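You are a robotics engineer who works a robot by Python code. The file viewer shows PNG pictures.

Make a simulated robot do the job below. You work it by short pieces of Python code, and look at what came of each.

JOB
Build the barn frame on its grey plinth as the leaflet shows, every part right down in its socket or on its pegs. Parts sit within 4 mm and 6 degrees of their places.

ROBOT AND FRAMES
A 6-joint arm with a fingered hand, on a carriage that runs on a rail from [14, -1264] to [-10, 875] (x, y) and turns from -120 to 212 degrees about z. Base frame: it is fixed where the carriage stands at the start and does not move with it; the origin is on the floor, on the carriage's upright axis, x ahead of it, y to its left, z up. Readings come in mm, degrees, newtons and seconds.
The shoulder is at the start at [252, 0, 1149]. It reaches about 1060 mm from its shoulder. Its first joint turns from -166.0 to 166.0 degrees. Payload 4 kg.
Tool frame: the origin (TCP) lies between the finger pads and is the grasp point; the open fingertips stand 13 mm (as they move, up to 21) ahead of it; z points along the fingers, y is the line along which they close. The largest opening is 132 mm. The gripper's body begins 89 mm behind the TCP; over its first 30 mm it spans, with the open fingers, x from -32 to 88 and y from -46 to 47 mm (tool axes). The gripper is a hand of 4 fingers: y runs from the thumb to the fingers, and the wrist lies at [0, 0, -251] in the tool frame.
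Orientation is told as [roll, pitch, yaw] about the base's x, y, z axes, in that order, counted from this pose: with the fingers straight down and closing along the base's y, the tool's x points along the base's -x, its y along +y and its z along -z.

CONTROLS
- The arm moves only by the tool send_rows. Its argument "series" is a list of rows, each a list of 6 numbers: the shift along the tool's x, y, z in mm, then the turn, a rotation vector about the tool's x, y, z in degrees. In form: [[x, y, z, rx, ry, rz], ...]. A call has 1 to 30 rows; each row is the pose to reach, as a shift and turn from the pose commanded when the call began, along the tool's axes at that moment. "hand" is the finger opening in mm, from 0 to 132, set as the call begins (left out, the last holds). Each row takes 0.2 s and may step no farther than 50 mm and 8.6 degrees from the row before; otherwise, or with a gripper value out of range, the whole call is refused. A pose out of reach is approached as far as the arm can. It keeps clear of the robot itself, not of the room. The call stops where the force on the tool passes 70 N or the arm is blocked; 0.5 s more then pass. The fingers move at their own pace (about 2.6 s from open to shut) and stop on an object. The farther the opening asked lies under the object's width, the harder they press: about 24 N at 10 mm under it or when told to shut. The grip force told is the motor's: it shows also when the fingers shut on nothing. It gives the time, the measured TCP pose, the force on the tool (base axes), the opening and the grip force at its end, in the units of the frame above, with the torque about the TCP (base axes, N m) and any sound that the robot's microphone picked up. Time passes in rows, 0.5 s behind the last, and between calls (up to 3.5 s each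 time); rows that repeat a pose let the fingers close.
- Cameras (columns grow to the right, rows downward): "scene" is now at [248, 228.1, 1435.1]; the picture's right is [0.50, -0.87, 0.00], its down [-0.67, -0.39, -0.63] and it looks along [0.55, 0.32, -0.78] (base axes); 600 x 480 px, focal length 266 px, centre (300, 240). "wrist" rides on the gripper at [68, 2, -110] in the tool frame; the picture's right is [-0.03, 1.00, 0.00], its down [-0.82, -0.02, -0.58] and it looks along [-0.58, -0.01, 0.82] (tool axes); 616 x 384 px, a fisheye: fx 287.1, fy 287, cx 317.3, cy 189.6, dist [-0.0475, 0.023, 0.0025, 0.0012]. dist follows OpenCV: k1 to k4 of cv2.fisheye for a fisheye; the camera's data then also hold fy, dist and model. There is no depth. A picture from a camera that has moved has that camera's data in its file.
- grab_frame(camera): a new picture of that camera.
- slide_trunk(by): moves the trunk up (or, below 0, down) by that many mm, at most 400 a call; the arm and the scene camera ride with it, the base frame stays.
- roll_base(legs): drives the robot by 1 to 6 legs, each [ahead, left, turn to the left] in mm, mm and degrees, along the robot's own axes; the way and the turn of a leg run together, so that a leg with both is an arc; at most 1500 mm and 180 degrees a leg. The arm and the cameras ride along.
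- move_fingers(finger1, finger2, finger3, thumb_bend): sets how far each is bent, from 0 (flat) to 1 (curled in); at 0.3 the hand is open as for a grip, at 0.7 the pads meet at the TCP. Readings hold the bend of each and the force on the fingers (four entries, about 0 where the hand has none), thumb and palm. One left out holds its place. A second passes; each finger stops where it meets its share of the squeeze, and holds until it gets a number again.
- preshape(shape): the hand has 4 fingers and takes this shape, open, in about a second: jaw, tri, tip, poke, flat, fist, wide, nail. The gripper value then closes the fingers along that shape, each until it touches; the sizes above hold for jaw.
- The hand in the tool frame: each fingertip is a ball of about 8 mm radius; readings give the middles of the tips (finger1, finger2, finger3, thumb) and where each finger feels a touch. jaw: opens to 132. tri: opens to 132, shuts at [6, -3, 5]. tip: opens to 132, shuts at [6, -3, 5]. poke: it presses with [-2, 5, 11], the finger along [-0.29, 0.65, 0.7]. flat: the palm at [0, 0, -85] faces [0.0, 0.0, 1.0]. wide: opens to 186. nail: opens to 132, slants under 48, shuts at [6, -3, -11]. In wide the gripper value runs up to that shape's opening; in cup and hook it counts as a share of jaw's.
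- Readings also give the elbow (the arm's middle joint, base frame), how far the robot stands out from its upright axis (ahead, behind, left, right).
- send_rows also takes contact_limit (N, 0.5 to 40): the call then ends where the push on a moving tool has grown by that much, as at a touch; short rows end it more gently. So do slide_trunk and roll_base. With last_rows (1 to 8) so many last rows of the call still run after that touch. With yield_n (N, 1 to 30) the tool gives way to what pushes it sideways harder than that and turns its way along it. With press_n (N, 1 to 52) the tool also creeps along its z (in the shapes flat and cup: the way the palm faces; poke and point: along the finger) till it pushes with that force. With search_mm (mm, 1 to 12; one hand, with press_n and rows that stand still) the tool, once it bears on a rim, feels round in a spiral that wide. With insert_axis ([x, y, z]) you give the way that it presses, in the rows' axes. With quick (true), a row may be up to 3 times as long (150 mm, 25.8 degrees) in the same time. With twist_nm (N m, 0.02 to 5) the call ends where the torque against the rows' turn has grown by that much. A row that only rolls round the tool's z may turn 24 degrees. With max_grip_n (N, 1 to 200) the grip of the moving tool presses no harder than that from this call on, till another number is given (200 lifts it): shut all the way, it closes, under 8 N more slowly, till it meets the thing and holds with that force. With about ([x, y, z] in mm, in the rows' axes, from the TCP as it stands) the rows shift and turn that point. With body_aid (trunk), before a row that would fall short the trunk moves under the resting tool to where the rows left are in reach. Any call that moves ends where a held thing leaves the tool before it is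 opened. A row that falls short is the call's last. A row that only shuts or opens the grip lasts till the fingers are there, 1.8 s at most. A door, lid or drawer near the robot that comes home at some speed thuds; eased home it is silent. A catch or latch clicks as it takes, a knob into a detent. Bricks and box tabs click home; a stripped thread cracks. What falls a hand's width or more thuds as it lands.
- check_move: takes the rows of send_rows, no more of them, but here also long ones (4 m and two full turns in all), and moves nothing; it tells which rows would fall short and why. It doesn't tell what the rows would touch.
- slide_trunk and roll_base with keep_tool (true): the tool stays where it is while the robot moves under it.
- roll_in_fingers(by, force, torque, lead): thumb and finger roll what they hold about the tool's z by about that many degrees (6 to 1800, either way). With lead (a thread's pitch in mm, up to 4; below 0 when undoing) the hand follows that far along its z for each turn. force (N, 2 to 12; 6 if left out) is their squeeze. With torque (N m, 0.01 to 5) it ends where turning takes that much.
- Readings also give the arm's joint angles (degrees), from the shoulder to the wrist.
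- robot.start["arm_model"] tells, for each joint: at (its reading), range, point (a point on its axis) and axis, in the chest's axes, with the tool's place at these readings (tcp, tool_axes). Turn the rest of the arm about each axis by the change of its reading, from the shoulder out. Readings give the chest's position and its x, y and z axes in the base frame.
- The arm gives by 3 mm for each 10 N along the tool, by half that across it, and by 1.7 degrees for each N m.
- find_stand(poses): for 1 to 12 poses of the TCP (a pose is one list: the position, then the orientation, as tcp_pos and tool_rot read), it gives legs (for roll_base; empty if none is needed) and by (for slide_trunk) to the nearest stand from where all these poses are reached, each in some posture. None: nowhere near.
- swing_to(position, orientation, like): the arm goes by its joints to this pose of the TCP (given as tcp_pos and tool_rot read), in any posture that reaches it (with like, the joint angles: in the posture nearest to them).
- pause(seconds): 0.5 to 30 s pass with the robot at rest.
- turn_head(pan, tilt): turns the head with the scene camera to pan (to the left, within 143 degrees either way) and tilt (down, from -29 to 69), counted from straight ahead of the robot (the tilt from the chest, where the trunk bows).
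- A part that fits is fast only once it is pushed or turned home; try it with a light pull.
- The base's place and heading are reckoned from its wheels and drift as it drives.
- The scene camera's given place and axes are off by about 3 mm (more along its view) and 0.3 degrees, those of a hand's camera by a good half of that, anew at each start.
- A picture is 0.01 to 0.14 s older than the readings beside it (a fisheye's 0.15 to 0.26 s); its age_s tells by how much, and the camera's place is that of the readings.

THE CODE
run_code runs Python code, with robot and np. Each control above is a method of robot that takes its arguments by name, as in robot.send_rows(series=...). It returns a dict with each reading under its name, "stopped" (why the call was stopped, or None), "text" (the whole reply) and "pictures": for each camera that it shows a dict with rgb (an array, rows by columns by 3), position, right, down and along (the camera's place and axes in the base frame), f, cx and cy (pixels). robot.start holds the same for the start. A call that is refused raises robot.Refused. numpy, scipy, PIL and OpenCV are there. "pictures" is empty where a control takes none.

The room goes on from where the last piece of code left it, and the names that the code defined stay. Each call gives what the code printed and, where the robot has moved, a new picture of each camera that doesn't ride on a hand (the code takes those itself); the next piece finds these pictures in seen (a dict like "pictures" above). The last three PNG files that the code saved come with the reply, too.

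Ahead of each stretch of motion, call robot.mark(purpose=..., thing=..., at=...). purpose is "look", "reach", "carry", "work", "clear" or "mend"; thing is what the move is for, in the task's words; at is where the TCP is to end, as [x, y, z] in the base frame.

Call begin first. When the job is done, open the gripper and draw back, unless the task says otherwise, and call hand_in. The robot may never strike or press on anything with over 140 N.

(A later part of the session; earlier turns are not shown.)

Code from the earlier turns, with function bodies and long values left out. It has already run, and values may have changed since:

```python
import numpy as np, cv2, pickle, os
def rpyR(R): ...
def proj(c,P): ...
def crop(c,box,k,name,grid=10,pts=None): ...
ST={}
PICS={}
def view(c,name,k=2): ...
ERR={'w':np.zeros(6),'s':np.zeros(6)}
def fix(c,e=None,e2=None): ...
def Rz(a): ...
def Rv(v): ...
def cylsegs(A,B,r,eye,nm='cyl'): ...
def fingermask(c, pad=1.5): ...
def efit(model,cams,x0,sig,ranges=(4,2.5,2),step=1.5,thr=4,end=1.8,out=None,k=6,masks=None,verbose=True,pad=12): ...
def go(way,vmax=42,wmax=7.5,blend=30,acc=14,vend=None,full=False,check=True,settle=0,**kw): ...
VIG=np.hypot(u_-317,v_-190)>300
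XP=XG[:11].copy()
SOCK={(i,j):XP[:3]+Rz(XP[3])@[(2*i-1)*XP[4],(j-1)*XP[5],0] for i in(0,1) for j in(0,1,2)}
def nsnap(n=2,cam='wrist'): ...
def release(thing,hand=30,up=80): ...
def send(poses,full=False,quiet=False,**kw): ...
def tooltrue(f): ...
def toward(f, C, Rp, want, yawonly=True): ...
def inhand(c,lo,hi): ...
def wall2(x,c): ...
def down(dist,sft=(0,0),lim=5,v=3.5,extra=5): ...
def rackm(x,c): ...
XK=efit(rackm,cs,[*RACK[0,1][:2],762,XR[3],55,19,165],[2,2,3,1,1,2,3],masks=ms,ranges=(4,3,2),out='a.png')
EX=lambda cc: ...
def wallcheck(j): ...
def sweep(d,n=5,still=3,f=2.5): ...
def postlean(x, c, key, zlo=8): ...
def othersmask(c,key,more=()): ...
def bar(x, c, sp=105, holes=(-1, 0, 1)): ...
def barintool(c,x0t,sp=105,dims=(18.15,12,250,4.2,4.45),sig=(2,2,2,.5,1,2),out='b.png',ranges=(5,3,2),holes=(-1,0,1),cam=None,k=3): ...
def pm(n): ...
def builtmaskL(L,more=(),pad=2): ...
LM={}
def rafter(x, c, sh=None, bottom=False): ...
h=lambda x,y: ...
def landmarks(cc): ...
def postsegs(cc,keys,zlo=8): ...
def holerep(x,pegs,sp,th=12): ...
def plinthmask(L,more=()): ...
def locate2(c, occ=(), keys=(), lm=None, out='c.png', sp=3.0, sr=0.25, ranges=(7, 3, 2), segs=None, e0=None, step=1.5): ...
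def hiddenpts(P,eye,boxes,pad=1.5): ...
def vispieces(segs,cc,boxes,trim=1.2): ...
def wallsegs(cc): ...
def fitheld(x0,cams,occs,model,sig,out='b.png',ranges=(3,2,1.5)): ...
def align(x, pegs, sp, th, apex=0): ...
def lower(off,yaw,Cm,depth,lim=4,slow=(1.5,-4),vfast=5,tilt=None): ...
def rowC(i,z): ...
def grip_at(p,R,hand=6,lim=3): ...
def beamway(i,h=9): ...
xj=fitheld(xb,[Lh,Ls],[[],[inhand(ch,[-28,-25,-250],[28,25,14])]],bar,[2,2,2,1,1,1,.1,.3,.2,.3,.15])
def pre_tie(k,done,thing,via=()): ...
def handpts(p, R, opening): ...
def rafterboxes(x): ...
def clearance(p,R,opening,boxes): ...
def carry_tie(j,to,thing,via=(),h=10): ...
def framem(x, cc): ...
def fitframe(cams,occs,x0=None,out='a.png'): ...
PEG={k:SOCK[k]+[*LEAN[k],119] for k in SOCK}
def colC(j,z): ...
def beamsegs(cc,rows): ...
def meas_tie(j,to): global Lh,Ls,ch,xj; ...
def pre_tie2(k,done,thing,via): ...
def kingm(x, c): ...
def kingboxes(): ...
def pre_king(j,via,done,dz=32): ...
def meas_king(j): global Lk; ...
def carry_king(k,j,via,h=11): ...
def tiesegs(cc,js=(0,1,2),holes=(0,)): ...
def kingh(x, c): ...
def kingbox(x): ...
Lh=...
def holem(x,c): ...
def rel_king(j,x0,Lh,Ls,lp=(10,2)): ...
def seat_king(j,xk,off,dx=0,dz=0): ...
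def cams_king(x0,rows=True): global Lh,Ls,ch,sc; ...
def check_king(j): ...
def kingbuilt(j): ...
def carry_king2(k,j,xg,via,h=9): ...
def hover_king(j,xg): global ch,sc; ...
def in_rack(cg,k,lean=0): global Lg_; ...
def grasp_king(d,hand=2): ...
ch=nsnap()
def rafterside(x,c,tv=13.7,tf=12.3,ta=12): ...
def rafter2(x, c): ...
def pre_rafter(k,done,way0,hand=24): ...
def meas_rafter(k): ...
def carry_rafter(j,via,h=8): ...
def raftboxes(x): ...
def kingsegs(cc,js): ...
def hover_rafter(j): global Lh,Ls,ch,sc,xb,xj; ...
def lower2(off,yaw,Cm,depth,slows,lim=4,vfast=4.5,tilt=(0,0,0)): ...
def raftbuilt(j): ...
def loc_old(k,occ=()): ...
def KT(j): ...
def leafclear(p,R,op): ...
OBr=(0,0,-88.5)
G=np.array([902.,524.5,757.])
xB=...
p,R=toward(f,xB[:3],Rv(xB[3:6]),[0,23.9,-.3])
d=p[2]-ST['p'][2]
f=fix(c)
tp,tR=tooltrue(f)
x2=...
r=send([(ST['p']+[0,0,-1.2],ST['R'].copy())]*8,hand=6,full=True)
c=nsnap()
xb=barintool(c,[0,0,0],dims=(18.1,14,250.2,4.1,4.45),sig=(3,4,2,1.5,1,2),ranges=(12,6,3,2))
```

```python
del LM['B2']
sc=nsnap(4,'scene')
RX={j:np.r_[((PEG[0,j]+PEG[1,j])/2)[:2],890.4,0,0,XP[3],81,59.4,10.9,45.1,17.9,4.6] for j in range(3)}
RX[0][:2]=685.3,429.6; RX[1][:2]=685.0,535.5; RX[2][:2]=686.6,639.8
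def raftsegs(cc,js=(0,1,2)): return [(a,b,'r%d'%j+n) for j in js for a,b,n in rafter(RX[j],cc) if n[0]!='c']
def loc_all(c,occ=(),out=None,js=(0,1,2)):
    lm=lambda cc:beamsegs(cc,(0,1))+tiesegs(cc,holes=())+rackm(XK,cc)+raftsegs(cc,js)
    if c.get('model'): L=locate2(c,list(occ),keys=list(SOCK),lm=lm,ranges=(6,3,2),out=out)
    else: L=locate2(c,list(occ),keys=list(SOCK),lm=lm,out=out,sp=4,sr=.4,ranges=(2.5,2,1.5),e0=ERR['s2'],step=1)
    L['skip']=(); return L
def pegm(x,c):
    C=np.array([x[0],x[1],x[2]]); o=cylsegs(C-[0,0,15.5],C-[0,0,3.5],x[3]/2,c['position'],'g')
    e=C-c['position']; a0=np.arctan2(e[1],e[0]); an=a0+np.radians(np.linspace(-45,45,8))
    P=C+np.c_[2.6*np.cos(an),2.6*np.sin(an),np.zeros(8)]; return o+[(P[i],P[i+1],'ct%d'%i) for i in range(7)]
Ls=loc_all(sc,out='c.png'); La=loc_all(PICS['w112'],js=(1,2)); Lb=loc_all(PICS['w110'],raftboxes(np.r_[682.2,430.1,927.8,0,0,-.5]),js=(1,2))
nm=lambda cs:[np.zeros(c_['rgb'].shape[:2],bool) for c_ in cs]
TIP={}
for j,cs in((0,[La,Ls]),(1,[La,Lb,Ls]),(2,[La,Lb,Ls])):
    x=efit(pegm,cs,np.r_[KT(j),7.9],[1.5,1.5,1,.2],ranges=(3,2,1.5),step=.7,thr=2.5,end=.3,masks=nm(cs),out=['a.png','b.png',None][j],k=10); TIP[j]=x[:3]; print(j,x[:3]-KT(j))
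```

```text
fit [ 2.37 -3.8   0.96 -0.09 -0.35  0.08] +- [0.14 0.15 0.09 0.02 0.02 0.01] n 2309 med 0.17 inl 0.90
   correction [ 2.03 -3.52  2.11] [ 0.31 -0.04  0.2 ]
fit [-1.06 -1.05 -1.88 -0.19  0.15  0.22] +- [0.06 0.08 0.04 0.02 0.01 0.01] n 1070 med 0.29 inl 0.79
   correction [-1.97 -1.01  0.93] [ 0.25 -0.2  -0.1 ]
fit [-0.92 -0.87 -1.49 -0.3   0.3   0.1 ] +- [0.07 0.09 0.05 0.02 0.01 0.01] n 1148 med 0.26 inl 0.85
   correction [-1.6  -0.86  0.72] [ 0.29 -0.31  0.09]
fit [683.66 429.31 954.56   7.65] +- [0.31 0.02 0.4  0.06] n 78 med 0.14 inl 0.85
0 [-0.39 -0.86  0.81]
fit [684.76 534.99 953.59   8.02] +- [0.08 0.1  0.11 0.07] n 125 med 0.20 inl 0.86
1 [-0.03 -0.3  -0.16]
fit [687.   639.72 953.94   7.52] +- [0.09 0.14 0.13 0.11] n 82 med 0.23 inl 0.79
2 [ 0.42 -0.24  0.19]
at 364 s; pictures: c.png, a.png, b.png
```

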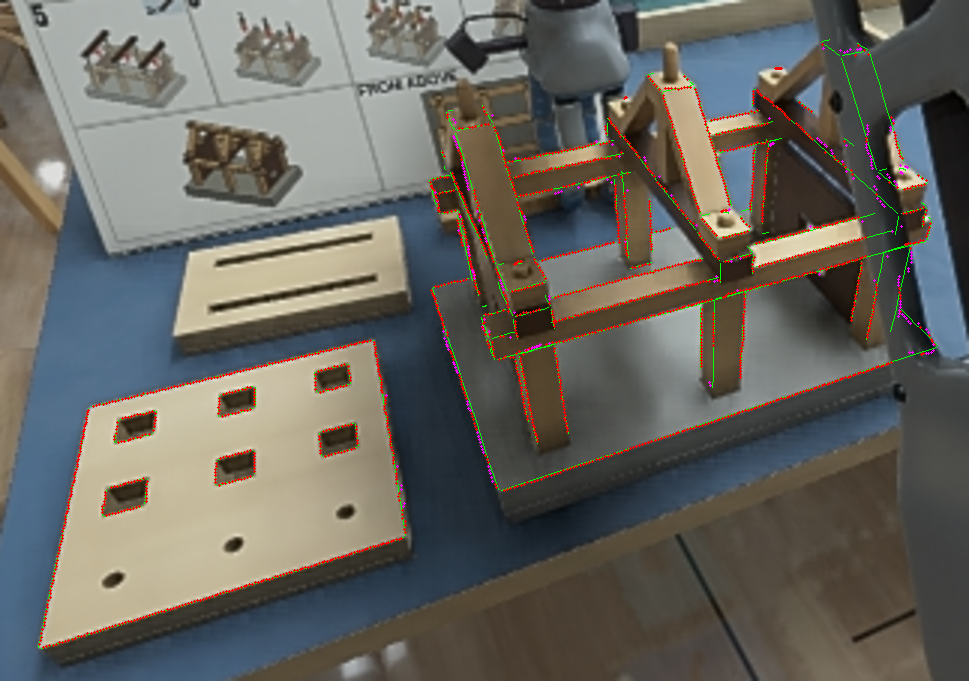

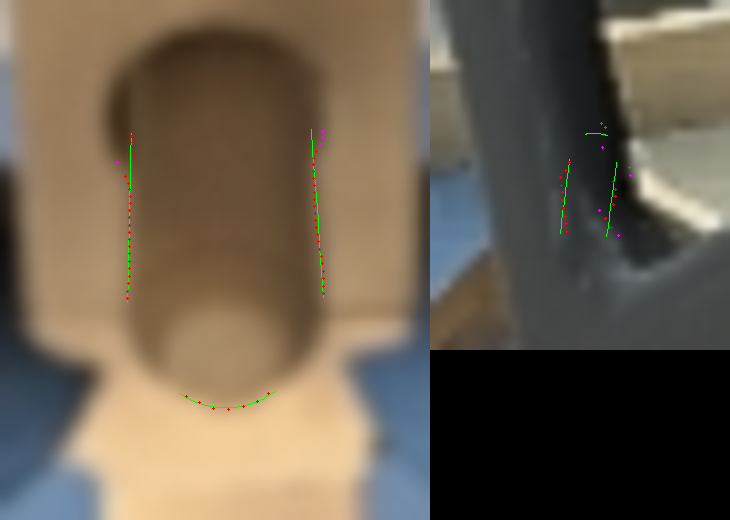

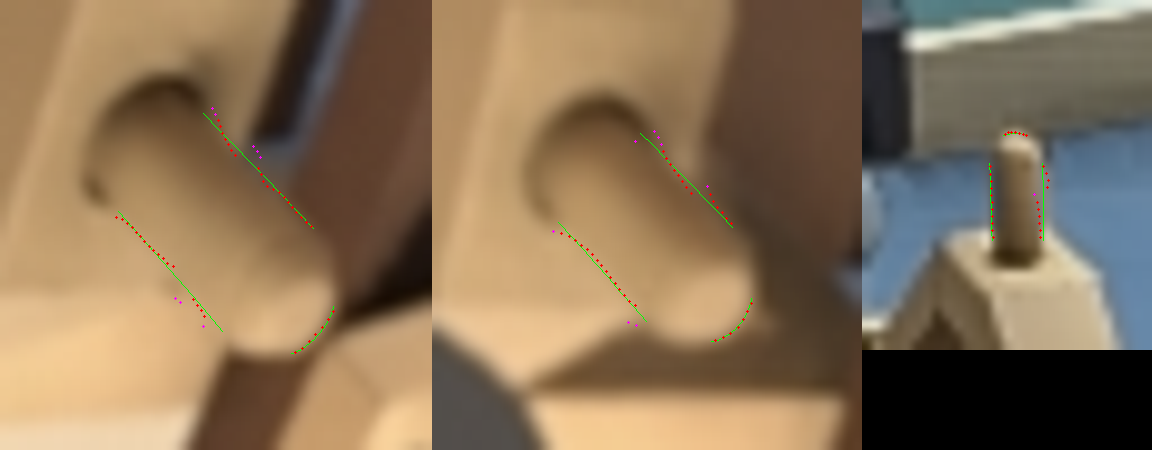

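```python
TIP={0:np.array([684.3,429.7,953.7]),1:np.array([684.8,535.1,953.6]),2:np.array([686.9,639.8,953.8])}
Cc=np.mean(list(TIP.values()),0); p=ST['p']; OB=(0,0,-90.5); T=Cc+[0,1,9+14-2.6]
robot.mark(purpose='carry',thing='ridge',at=(T-[0,0,27]).tolist())
r=go([(p+[0,0,40],None),(p+[-25,2,150],None),([790,533,995],OB),(T+[0,0,14],OB),(T,OB)],vmax=34,acc=7,vend=6,blend=30,settle=2,full=True)
def hover_ridge():
    global ch,sc,Lh,Ls,xb,xj
    ch=nsnap(); sc=nsnap(4,'scene'); hb=inhand(ch,[-127,-10,-3],[127,10,13])
    Lh=loc_all(ch,[hb],out='c.png')
    xb=barintool(ch,[-1,-.5,-2.6],cam=Lh,dims=(18.1,14,250.3,4.05,4.45),sig=(2,2,2,.5,.5,2),out=None,ranges=(6,4,2.5,2)); align(xb,list(TIP.values()),105,14)
    Ls=loc_all(sc,[hb,inhand(ch,[-30,-62,-250],[30,62,14])])
    xj=fitheld(xb,[Lh,Ls],[[],[inhand(ch,[-28,-25,-250],[28,25,14]),inhand(ch,[-28,-60,-250],[28,60,-12])]],lambda x,c:bar(x,c,105),[2,2,2,1,1,1,.1,.3,.2,.3,.15])
    return align(xj,list(TIP.values()),105,14)
off,yaw,Cm=hover_ridge(); crop(sc,(205,100,385,200),6,'a.png',pts=proj(Ls,list(TIP.values())))
```

```text
t 367.5 stop: None | p [685.4, 534.7, 974.6] rot [0.1, 0.0, -90.6] | F [-0.9, -0.3, -1.6] T [0.0, -0.05, 0.01] | gap 17.1 grip 24.6
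   ff [20.7, 20.2, 19.8, 0.0, 21.0, 0.0] tips [[17.6, 14.2, 3.1], [-18.4, 13.6, 3.5], [-18.0, -14.0, 4.5], [18.8, -12.9, 3.7]] bend [0.67, 0.67, 0.67, 0.65]
    mean force: [-0.19, 0.03, 0.12] / touch: [[18.5, 8.1, 4.4], [-17.5, 9.1, 4.0], [-18.1, -9.5, 3.8], [19.1, -9.5, 4.1]] / joints allow a turn about the tool's z of: [170.0, -170.0]
    arrival error [ 0.07 -1.17  0.5 ] [-0.  -0.1 -0.1]
fit [ 0.4   0.36 -0.77 -0.11  0.01  0.15] +- [0.28 0.14 0.07 0.04 0.06 0.03] n 787 med 0.30 inl 0.78
   correction [0.41 0.14 0.84] [-0.11 -0.09 -0.12]
fit [686.63 533.91 975.5   -0.61  -0.49 -90.97  18.27  14.   250.27   4.     4.47] +- [0.02 0.23 0.34 0.33 0.33 0.01 0.05 0.1  0.19 0.09 0.05] n 400 med 0.14 inl 0.97
bar in tool [-2.06 -0.46 -1.08] rot vs tool [-0.54  0.29 -0.3 ]
offset [ 1.28 -1.13  6.43] yaw 0.27 each [[0.5, -0.9, 9.1], [1.8, -1.4, 7.9], [1.5, -1.1, 6.4]]
fit [ 2.3  -3.73  0.8  -0.08 -0.34  0.08] +- [0.13 0.15 0.08 0.02 0.02 0.01] n 2403 med 0.16 inl 0.94
   correction [ 1.91 -3.39  2.18] [ 0.3  -0.04  0.19]
fit [686.65 534.41 976.59   0.66  -0.91 -90.99  18.15  13.7  250.39   3.98   4.41] +- [0.01 0.07 0.04 0.18 0.18 0.01 0.02 0.07 0.15 0.08 0.05] n 949 med 0.16 inl 0.97
offset [ 1.56 -0.5   8.51] yaw 0.28 each [[0.8, -0.3, 9.2], [2.1, -0.7, 9.0], [1.8, -0.4, 8.5]]
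at 368 s; pictures: scene, c.png, b.png, a.png
```

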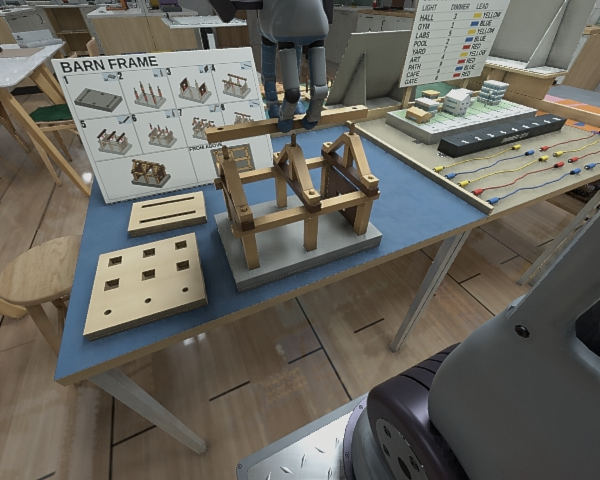

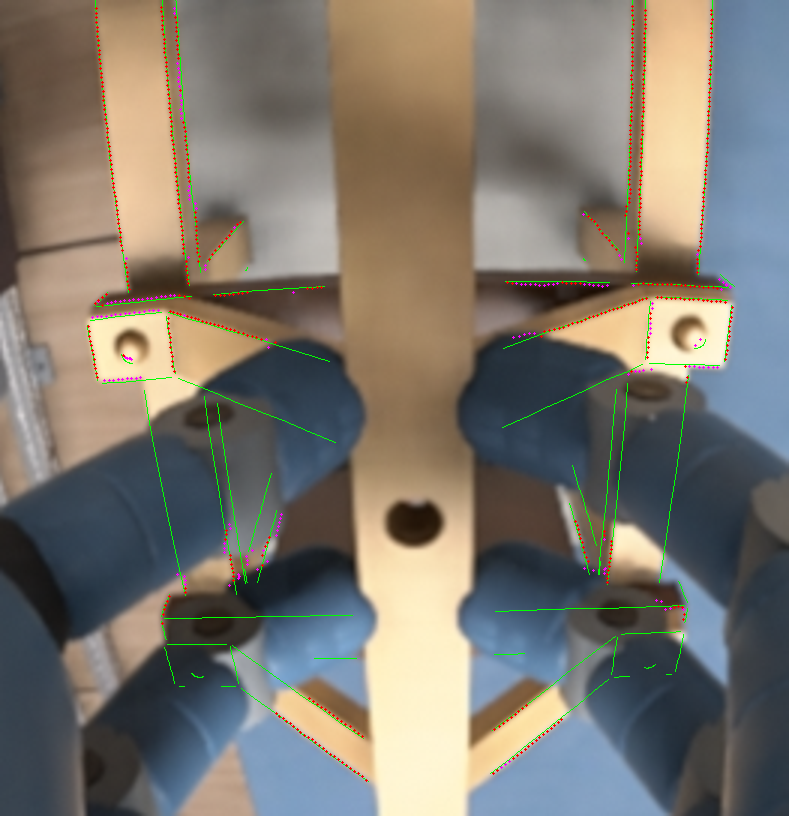

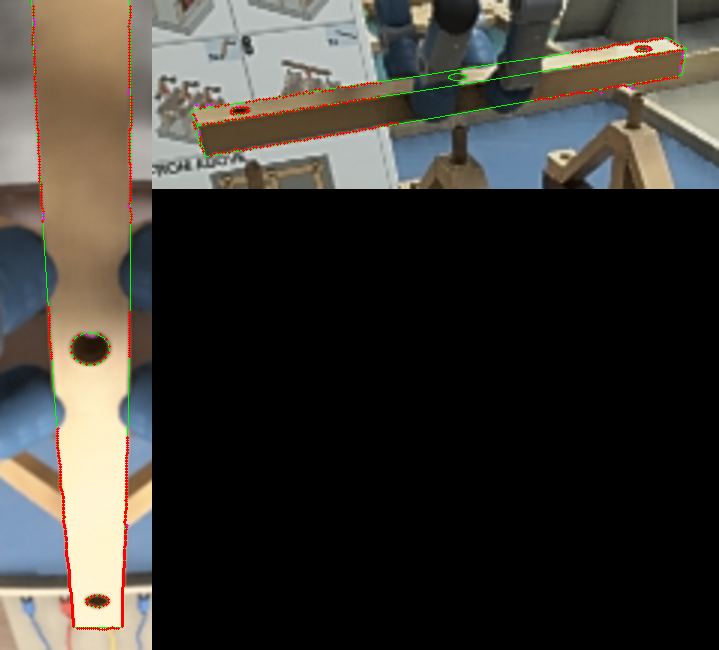

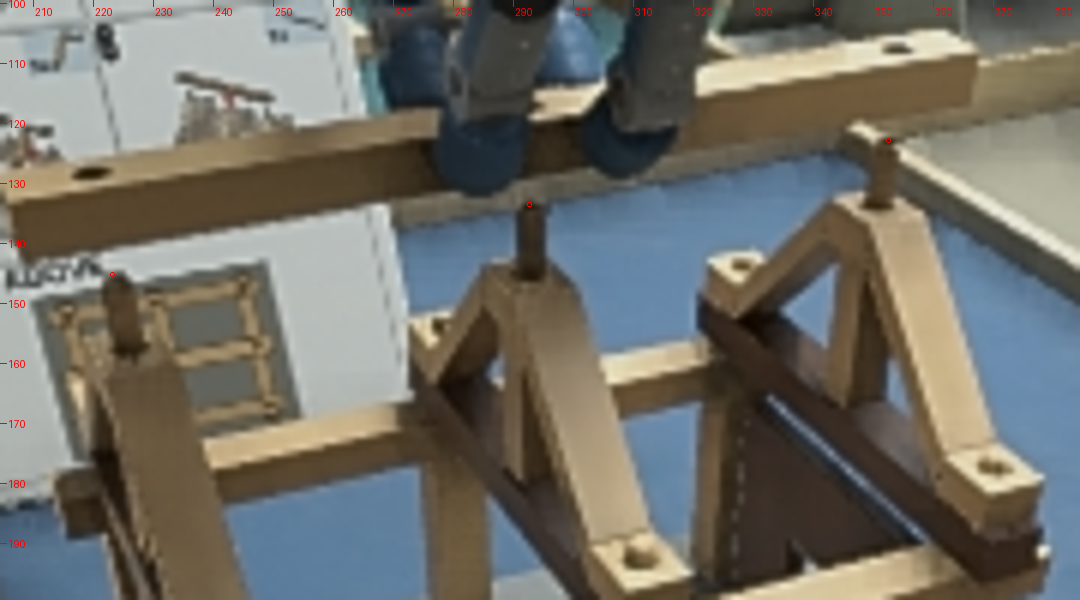

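```python
d=lower2(off,yaw,Cm,18.3,[(1,-4)],tilt=(.15,0,0))
o2,y2,_=hover_ridge(); crop(sc,(205,100,385,200),6,'a.png')
```

```text
t 370.1 stop: stopped in row 10: the force on the tool changed by as much as was asked; the commanded pose now lies on the row's line, as far along as the tool got | p [682.4, 535.6, 958.4] rot [0.2, -0.5, -90.2] | F [0.6, 1.0, 2.9] T [-0.29, -0.01, -0.01] | gap 16.5 grip 23.7
   ff [19.9, 24.2, 23.9, 0.0, 20.0, 0.1] tips [[17.6, 14.2, 3.1], [-18.4, 13.6, 3.5], [-18.4, -12.6, 3.6], [18.8, -12.9, 3.7]] bend [0.67, 0.67, 0.68, 0.65]
    touch: [[18.1, 8.7, 4.1], [-18.7, 9.2, 4.5], [-17.3, -8.3, 3.3], [19.0, -9.3, 4.0]] / joints allow a turn about the tool's z of: [170.0, -170.0] / stopped in row 10: the force on the tool changed by as much as was asked; the commanded pose now lies on the row's line, as far along as the tool got
rows 14 depth reached 7.7 of 18.3
fit [ 0.57 -0.88 -1.44 -0.47  0.17  0.28] +- [0.22 0.11 0.06 0.03 0.05 0.03] n 853 med 0.26 inl 0.83
   correction [0.61 1.54 0.66] [-0.48 -0.29 -0.13]
fit [683.96 535.55 960.52  -2.92  -3.16 -90.64  18.13  14.   250.21   4.04   4.48] +- [0.01 0.23 0.33 0.33 0.33 0.02 0.05 0.1  0.19 0.09 0.04] n 404 med 0.14 inl 0.98
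bar in tool [-1.44 -0.53 -1.9 ] rot vs tool [-2.83  0.33 -0.42]
offset [ -1.34  -0.26 -14.32] yaw -0.03 each [[-1.6, 0.1, -0.1], [-0.8, -0.5, -7.0], [-1.7, -0.4, -14.3]]
fit [ 2.16 -3.57  0.96 -0.07 -0.33  0.09] +- [0.14 0.16 0.08 0.02 0.02 0.01] n 2320 med 0.16 inl 0.92
   correction [ 1.97 -3.27  1.94] [ 0.29 -0.05  0.18]
fit [683.95 535.24 960.33  -2.01  -3.93 -90.61  18.18  13.6  250.27   4.09   4.48] +- [0.01 0.06 0.04 0.2  0.2  0.01 0.02 0.07 0.14 0.08 0.05] n 934 med 0.16 inl 0.97
offset [ -1.09  -0.55 -14.34] yaw -0.02 each [[-1.3, -0.1, -0.4], [-0.6, -0.8, -7.2], [-1.4, -0.7, -14.3]]
at 370 s; pictures: scene, c.png, b.png, a.png
```

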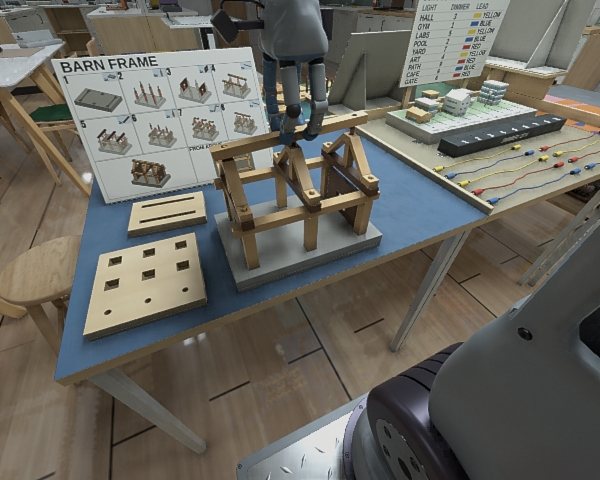

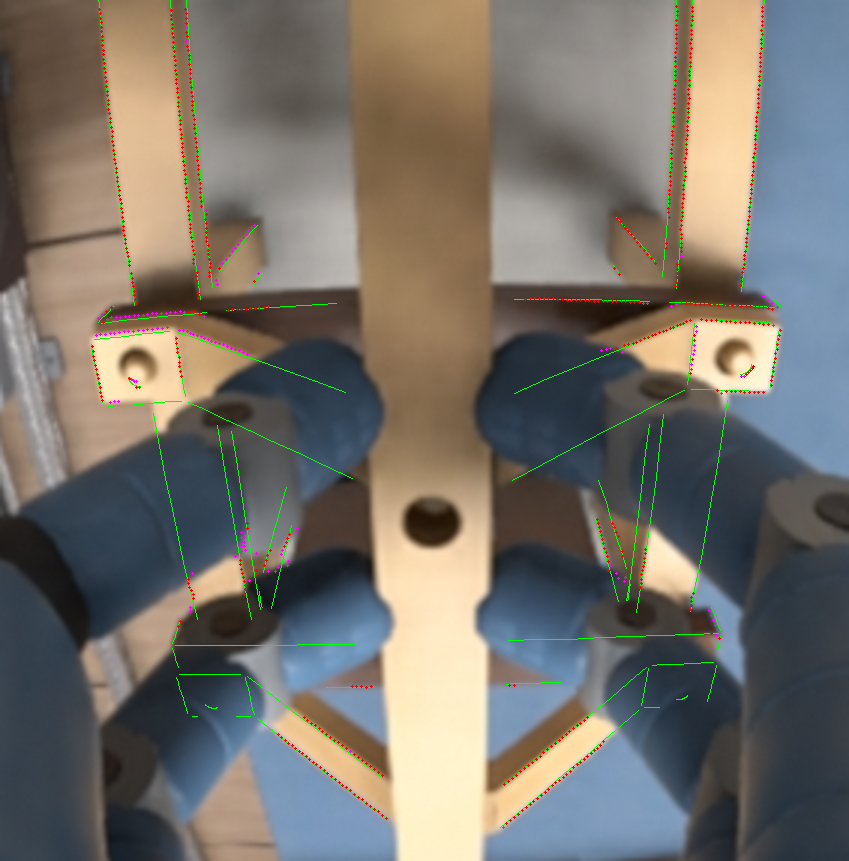

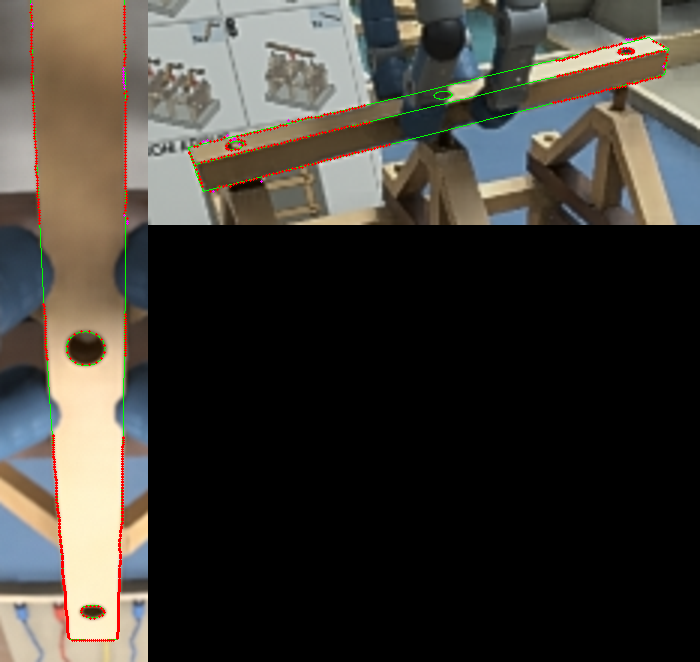

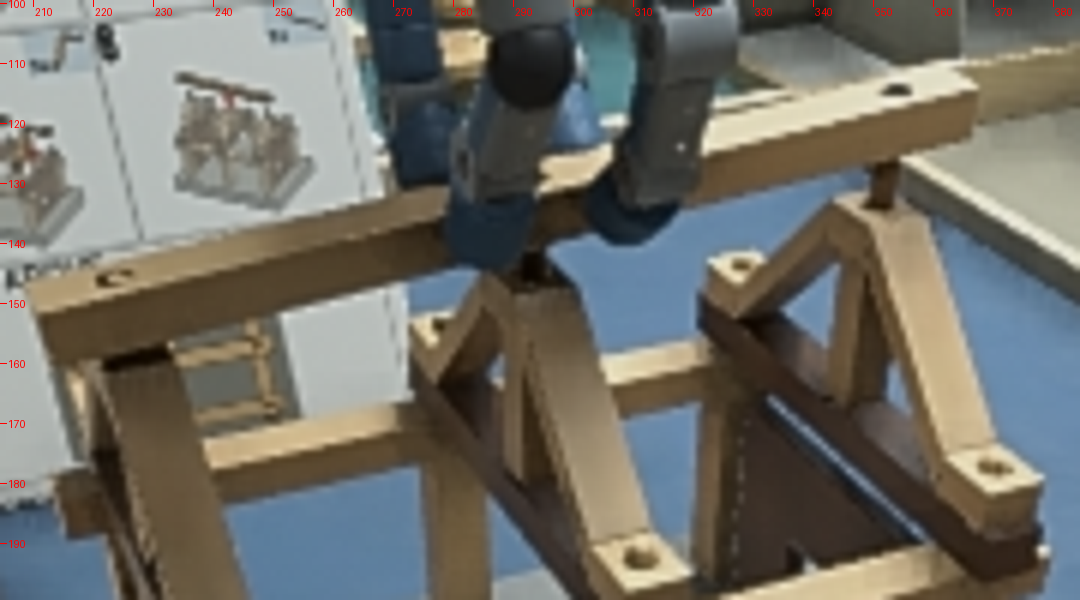

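```python
def rfit(j,cs,occ,out=None):
    def mdl(x,c): return vispieces([s for s in rafter(np.r_[x,RX[j][6:]],c) if s[2][0]!='c'],c,occ)
    segs=[mdl(RX[j][:6],c) for c in cs]
    def mdl2(x,c):
        i=[k for k,c2 in enumerate(cs) if c2['rgb'] is c['rgb']][0]; R0_=Rv(RX[j][3:6]); dR=Rv(x[3:6])@R0_.T
        return [(x[:3]+dR@(A-RX[j][:3]),x[:3]+dR@(B-RX[j][:3]),n) for A,B,n in segs[i]]
    mk=[(fingermask(c)|VIG) if c.get('model') else np.zeros((480,600),bool) for c in cs]
    return efit(mdl2,cs,RX[j][:6],[1.5,1.5,.3,.5,.2,.5],ranges=(3,2,1.5),step=.8,thr=2.5,masks=mk,out=out,k=6)
rb=[(xj[:3],Rv(xj[3:6]),[-126,-10,-15],[126,10,1])]
for j in range(3):
    x=rfit(j,[Lh,Ls] if j<2 else [Ls],rb+[b for jj in range(3) if jj!=j for b in rafterboxes(RX[jj])],out='b.png' if j==0 else None)
    print(j,'apex',x[:3]+Rv(x[3:6])@[0,0,45],'ridge hole',xj[:3]+Rv(xj[3:6])@[105*(1-j),0,-14])
crop(ch,(280,255,360,335),10,'a.png',pts=proj(Lh,[TIP[0],xj[:3]+Rv(xj[3:6])@[105,0,-14]]))
crop(sc,(335,105,375,145),20,'c.png',pts=proj(Ls,[TIP[0],TIP[0]-[0,0,18.3],xj[:3]+Rv(xj[3:6])@[105,0,-14],xj[:3]+Rv(xj[3:6])@[105,0,0]]))
```

```text
fit [685.73 429.31 890.41  -0.74  -0.13  -0.66] +- [0.06 0.15 0.09 0.14 0.09 0.15] n 340 med 0.09 inl 0.99
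0 apex [685.63 429.89 935.41] ridge hole [682.98 429.55 953.27]
fit [684.94 535.94 890.57   0.01  -0.42  -0.8 ] +- [0.04 0.04 0.07 0.13 0.08 0.03] n 371 med 0.15 inl 0.94
1 apex [684.61 535.93 935.57] ridge hole [684.24 534.32 946.36]
fit [685.87 639.52 890.89  -0.12  -0.02  -1.04] +- [0.54 0.34 0.26 0.38 0.19 0.32] n 149 med 0.32 inl 0.85
2 apex [685.86 639.62 935.89] ridge hole [685.5  639.08 939.46]
at 370 s; pictures: b.png, a.png, c.png
```

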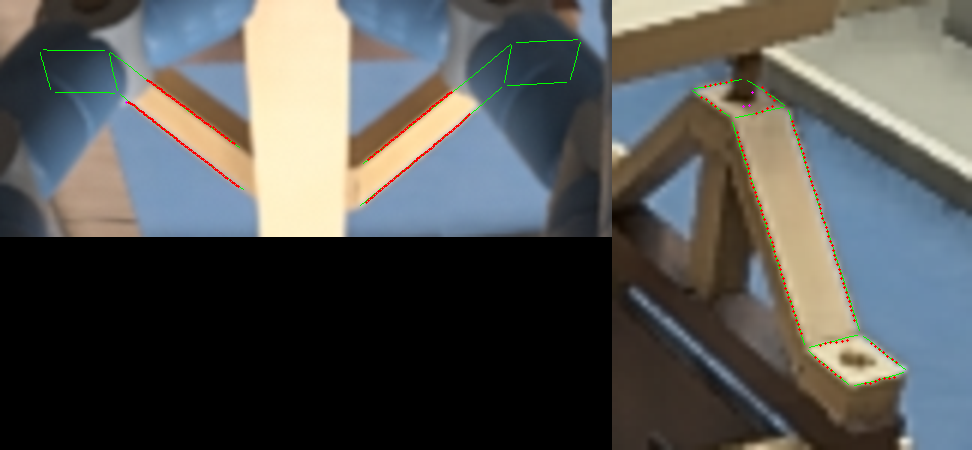

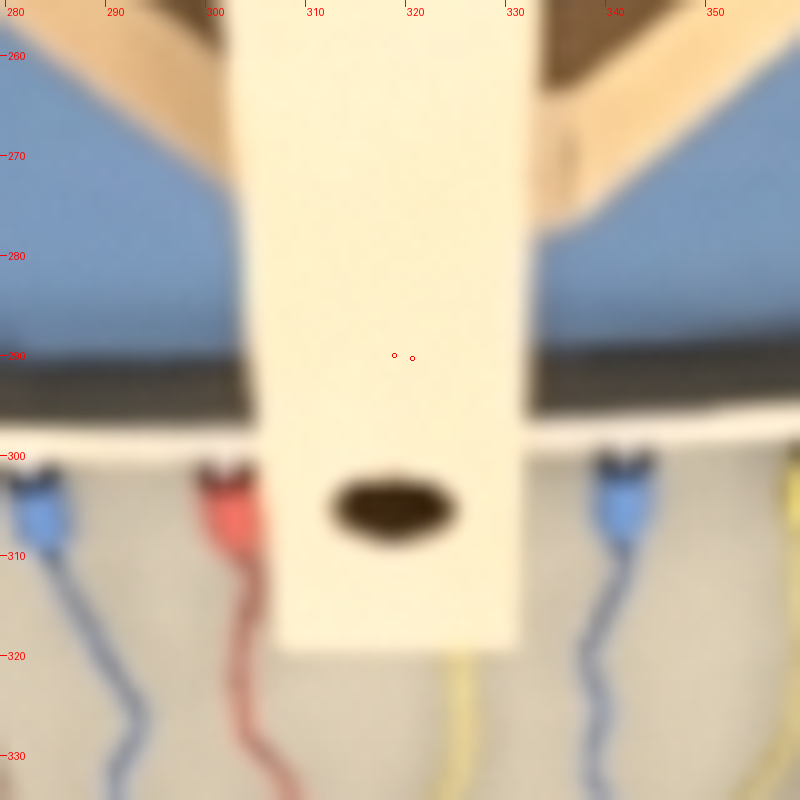

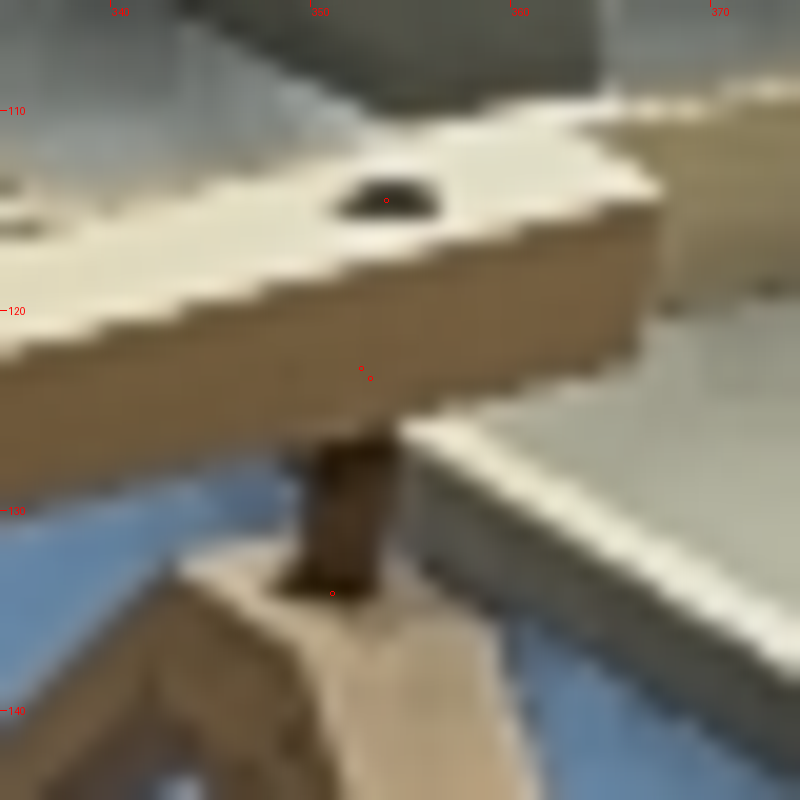

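```python
robot.mark(purpose='mend',thing='ridge',at=(ST['p']+[1.6,0,3]).tolist())
p0=ST['p'].copy(); Ra=ST['R'].copy()
r=send([(p0+[0,0,2.2],Ra),(p0+[.8,.1,3.2],Rz(.18)@Ra),(p0+[1.6,.2,3.2],Rz(.35)@Ra),(p0+[1.6,.2,3.2],Rz(.35)@Ra)],full=True)
o2,y2,Cm=hover_ridge(); crop(sc,(205,100,385,200),6,'a.png')
rb=[(xj[:3],Rv(xj[3:6]),[-126,-10,-15],[126,10,1])]
for j in range(2):
    x=rfit(j,[Lh,Ls],rb+[b for jj in range(3) if jj!=j for b in rafterboxes(RX[jj])])
    print(j,'apex',x[:3]+Rv(x[3:6])@[0,0,45],'ridge hole',xj[:3]+Rv(xj[3:6])@[105*(1-j),0,-14])
```

```text
t 371.3 stop: None | p [684.5, 536.5, 960.8] rot [0.2, 0.1, -89.6] | F [-0.7, 0.7, -1.4] T [0.03, -0.01, -0.01] | gap 16.5 grip 24.1
   ff [20.6, 22.3, 22.0, 0.0, 20.8, 0.1] tips [[17.6, 14.2, 3.1], [-18.4, 13.6, 3.5], [-17.9, -14.4, 4.1], [18.8, -12.9, 3.7]] bend [0.67, 0.67, 0.67, 0.65]
    touch: [[18.0, 8.7, 3.6], [-16.9, 9.2, 4.1], [-18.2, -9.0, 3.2], [19.0, -9.7, 4.7]] / joints allow a turn about the tool's z of: [170.0, -170.0]
fit [ 2.36 -0.59 -0.25 -0.3   0.07  0.08] +- [0.22 0.11 0.06 0.03 0.05 0.03] n 866 med 0.26 inl 0.83
   correction [ 2.38  0.57 -0.12] [-0.3  -0.1  -0.03]
fit [685.32 535.78 962.01  -1.08  -1.32 -90.13  18.12  14.   250.28   4.     4.47] +- [0.01 0.23 0.33 0.33 0.33 0.01 0.05 0.1  0.19 0.08 0.04] n 405 med 0.14 inl 0.98
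bar in tool [-1.53 -0.48 -1.83] rot vs tool [-1.35  0.29 -0.37]
offset [ 0.02  0.54 -8.58] yaw -0.57 each [[0.8, 0.7, -2.9], [0.6, 0.3, -5.6], [-1.3, 0.6, -8.6]]
fit [ 2.42 -3.83  0.96 -0.09 -0.35  0.08] +- [0.13 0.15 0.08 0.02 0.02 0.01] n 2353 med 0.16 inl 0.93
   correction [ 2.03 -3.57  2.13] [ 0.32 -0.04  0.2 ]
fit [685.32 535.52 962.    -0.37  -1.32 -90.14  18.15  13.6  250.67   4.04   4.47] +- [0.01 0.07 0.04 0.2  0.2  0.01 0.02 0.07 0.16 0.1  0.05] n 930 med 0.17 inl 0.96
offset [ 0.13  0.39 -7.76] yaw -0.56 each [[0.9, 0.6, -3.7], [0.7, 0.2, -5.6], [-1.2, 0.4, -7.8]]
fit [685.6  429.39 890.35  -0.7   -0.13  -0.56] +- [0.07 0.14 0.09 0.13 0.09 0.14] n 349 med 0.09 inl 0.99
0 apex [685.5  429.94 935.34] ridge hole [685.18 430.27 949.98]
fit [684.95 535.82 890.52   0.04  -0.42  -0.79] +- [0.05 0.04 0.08 0.14 0.08 0.03] n 350 med 0.16 inl 0.95
1 apex [684.62 535.79 935.52] ridge hole [685.46 535.26 948.01]
at 371 s; pictures: scene, c.png, b.png, a.png
```

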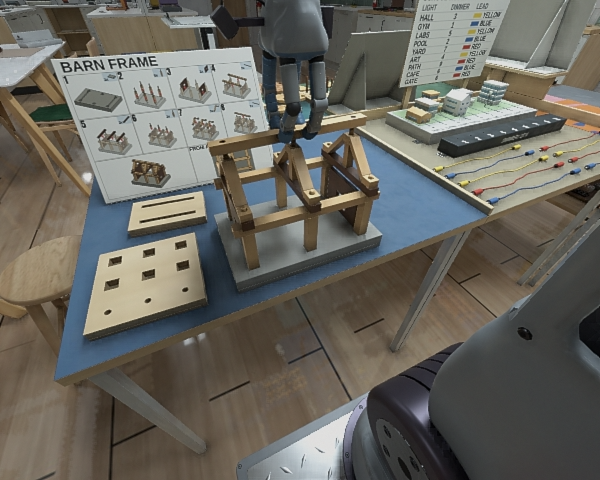

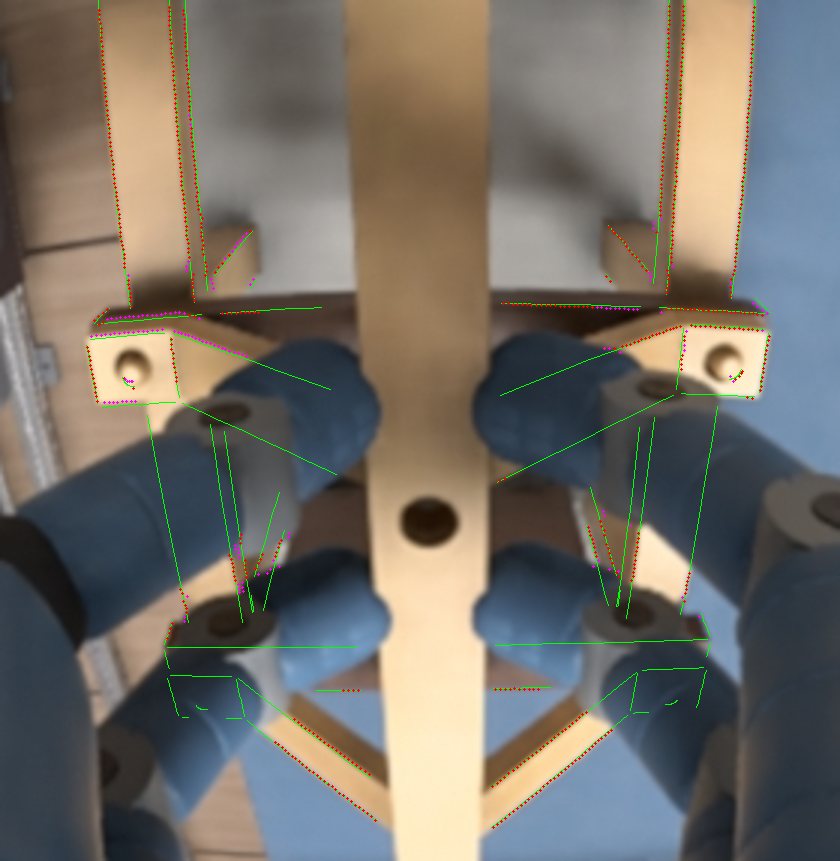

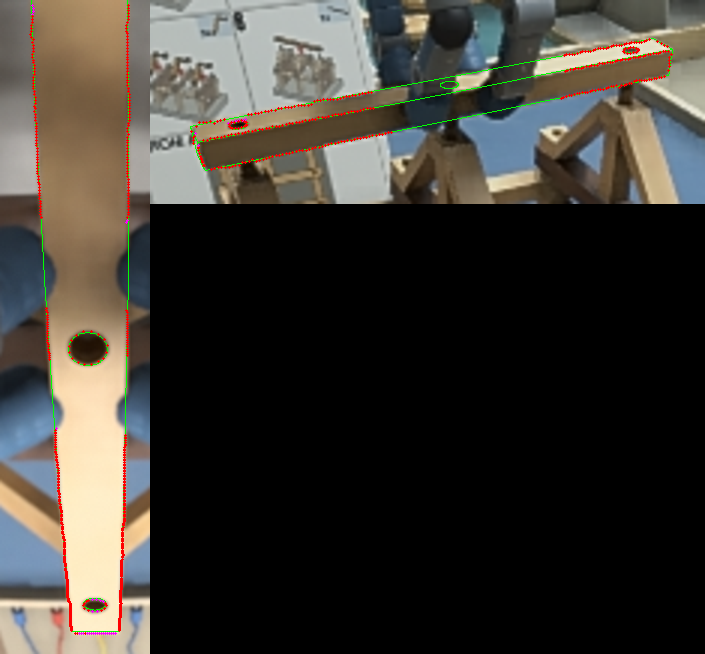

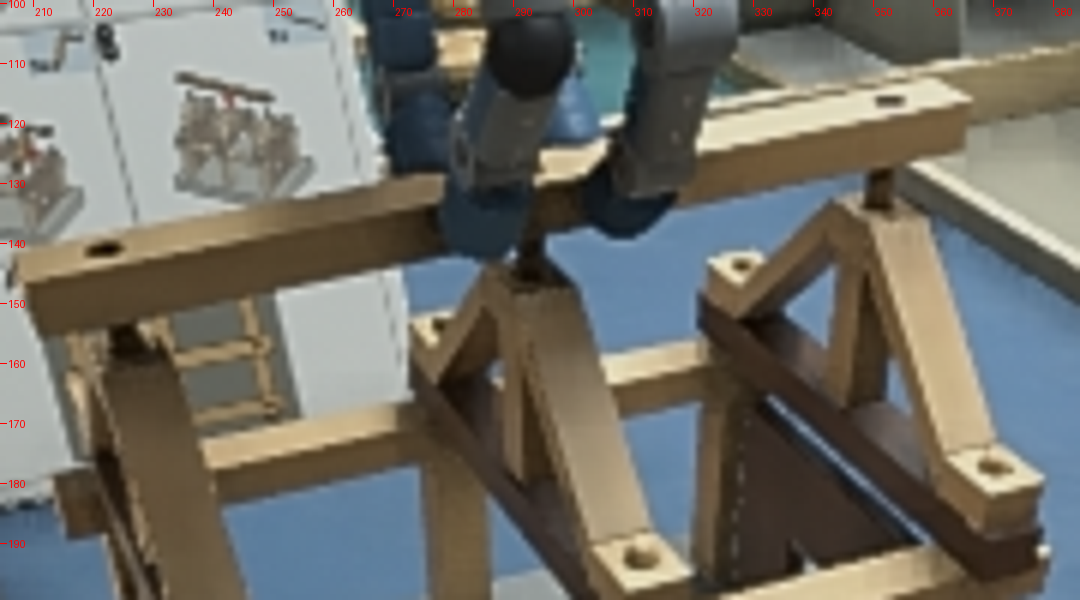

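```python
p0=ST['p'].copy(); Ra=ST['R'].copy(); z0=ST['pm'][2]
robot.mark(purpose='carry',thing='ridge',at=(p0-[0,0,12.6]).tolist())
rows=[(p0+[0,0,-z],Rv(np.array([1.1,0,-.1])*min(1,z/6))@Ra) for z in(2,4.5,7,9,11,12.5,14,15.5,17)]
r=send(rows,contact_limit=5,full=True); print('down',z0-ST['pm'][2])
o2,y2,Cm=hover_ridge(); crop(sc,(205,100,385,200),6,'a.png')
```

```text
t 373.7 stop: stopped in row 9: the force on the tool changed by as much as was asked; the commanded pose now lies on the row's line, as far along as the tool got | p [685.4, 537.1, 945.9] rot [0.4, 1.0, -89.8] | F [0.5, -0.5, 1.2] T [-0.14, 0.04, -0.02] | gap 16.5 grip 24.1
   ff [21.5, 21.3, 21.8, 0.0, 20.6, 0.0] tips [[17.6, 14.2, 3.1], [-18.4, 13.6, 3.5], [-17.9, -14.4, 4.1], [18.6, -11.6, 3.3]] bend [0.67, 0.67, 0.67, 0.66]
    touch: [[17.7, 8.5, 4.6], [-18.7, 8.7, 4.2], [-17.6, -8.9, 4.3], [19.3, -9.2, 2.8]] / joints allow a turn about the tool's z of: [170.0, -170.0] / stopped in row 9: the force on the tool changed by as much as was asked; the commanded pose now lies on the row's line, as far along as the tool got
down 14.899999999999977
fit [ 1.73 -0.32 -1.25 -0.21 -0.07  0.15] +- [0.14 0.09 0.05 0.02 0.03 0.02] n 961 med 0.29 inl 0.81
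   correction [1.74 0.93 0.86] [-0.21 -0.02 -0.17]
fit [685.49 535.52 948.78  -0.45  -0.23 -89.83  18.23  14.   250.14   4.37   4.69] +- [0.01 0.23 0.34 0.33 0.33 0.01 0.05 0.1  0.19 0.09 0.05] n 402 med 0.16 inl 0.98
bar in tool [-2.02 -0.55 -1.48] rot vs tool [-1.29  0.61  0.09]
offset [  0.12   0.55 -19.81] yaw -0.88 each [[1.5, 0.7, -18.1], [0.7, 0.3, -18.8], [-1.8, 0.6, -19.8]]
fit [ 1.82 -3.83  0.76 -0.1  -0.29  0.08] +- [0.13 0.16 0.08 0.02 0.02 0.01] n 2284 med 0.16 inl 0.93
   correction [ 2.15 -2.96  2.27] [ 0.27 -0.02  0.16]
fit [685.5  535.78 949.57   0.07  -0.13 -89.84  18.13  13.61 250.17   4.36   4.74] +- [0.01 0.07 0.04 0.2  0.2  0.01 0.02 0.08 0.15 0.08 0.05] n 917 med 0.18 inl 0.97
offset [  0.2    0.91 -18.3 ] yaw -0.87 each [[1.5, 1.1, -18.1], [0.7, 0.7, -18.0], [-1.7, 1.0, -18.3]]
at 374 s; pictures: scene, c.png, b.png, a.png
```

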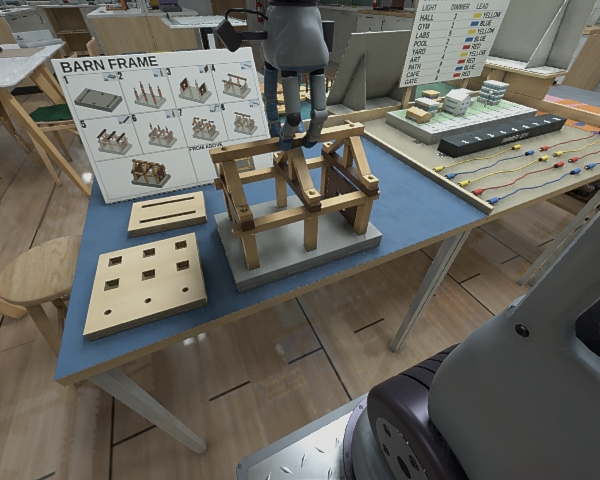

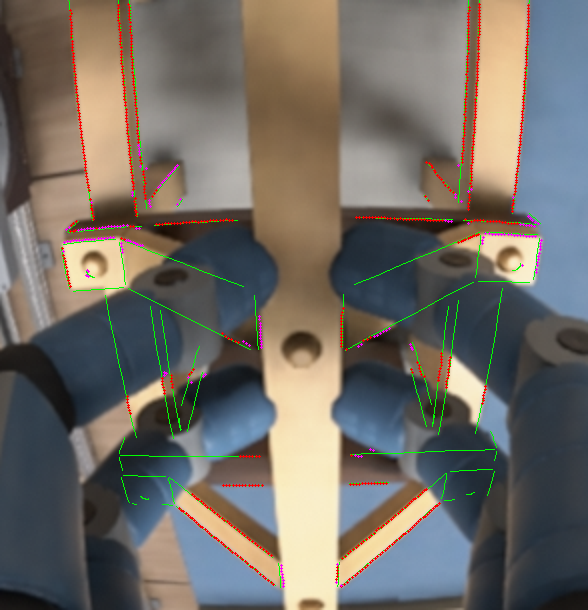

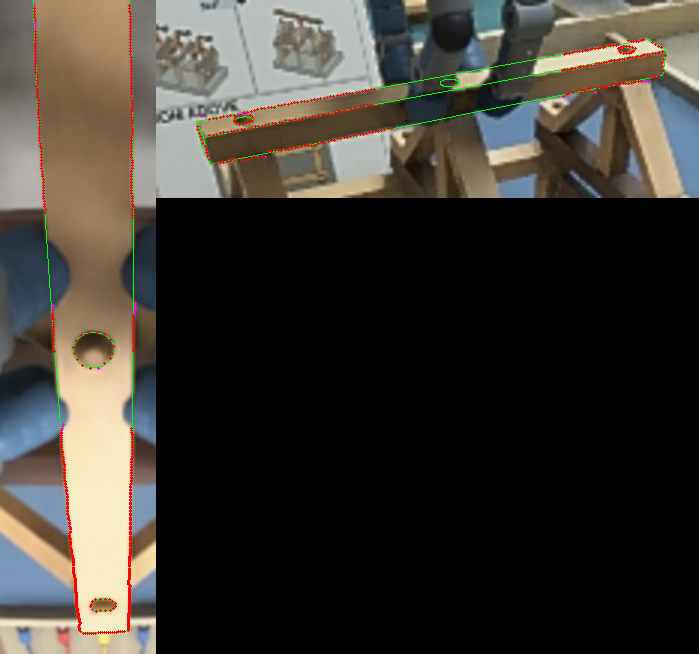

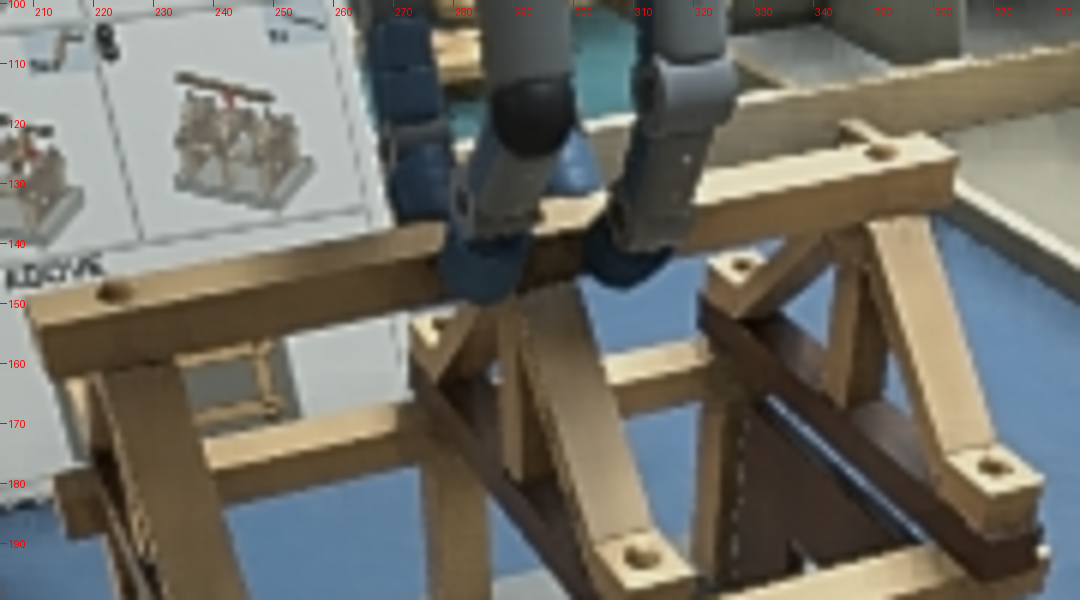

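```python
release('ridge',hand=26,up=150); p=ST['p']
r=go([(p+[0,0,35],None),(p+[0,0,70],None),([686,600,1100],(0,0,-90))],vmax=32,acc=8,vend=8,blend=25,settle=2,hand=60)
ch=nsnap(); sc=nsnap(4,'scene'); view(ch,'a.png'); crop(sc,(195,105,400,300),6,'b.png')
```

```text
t 377.8 stop: None | p [683.9, 597.1, 1101.0] rot [0.0, -0.1, -90.2] | F [0.7, -0.3, -0.6] T [-0.01, -0.01, -0.02] | gap 59.2 grip 0.0
    mean force: [-0.04, 0.38, -0.18] / joints allow a turn about the tool's z of: [160.0, -180.0]
    arrival error [-2.1 -2.9  1. ] [-0.1  0.  -0.2]
at 378 s; pictures: scene, a.png, b.png
```

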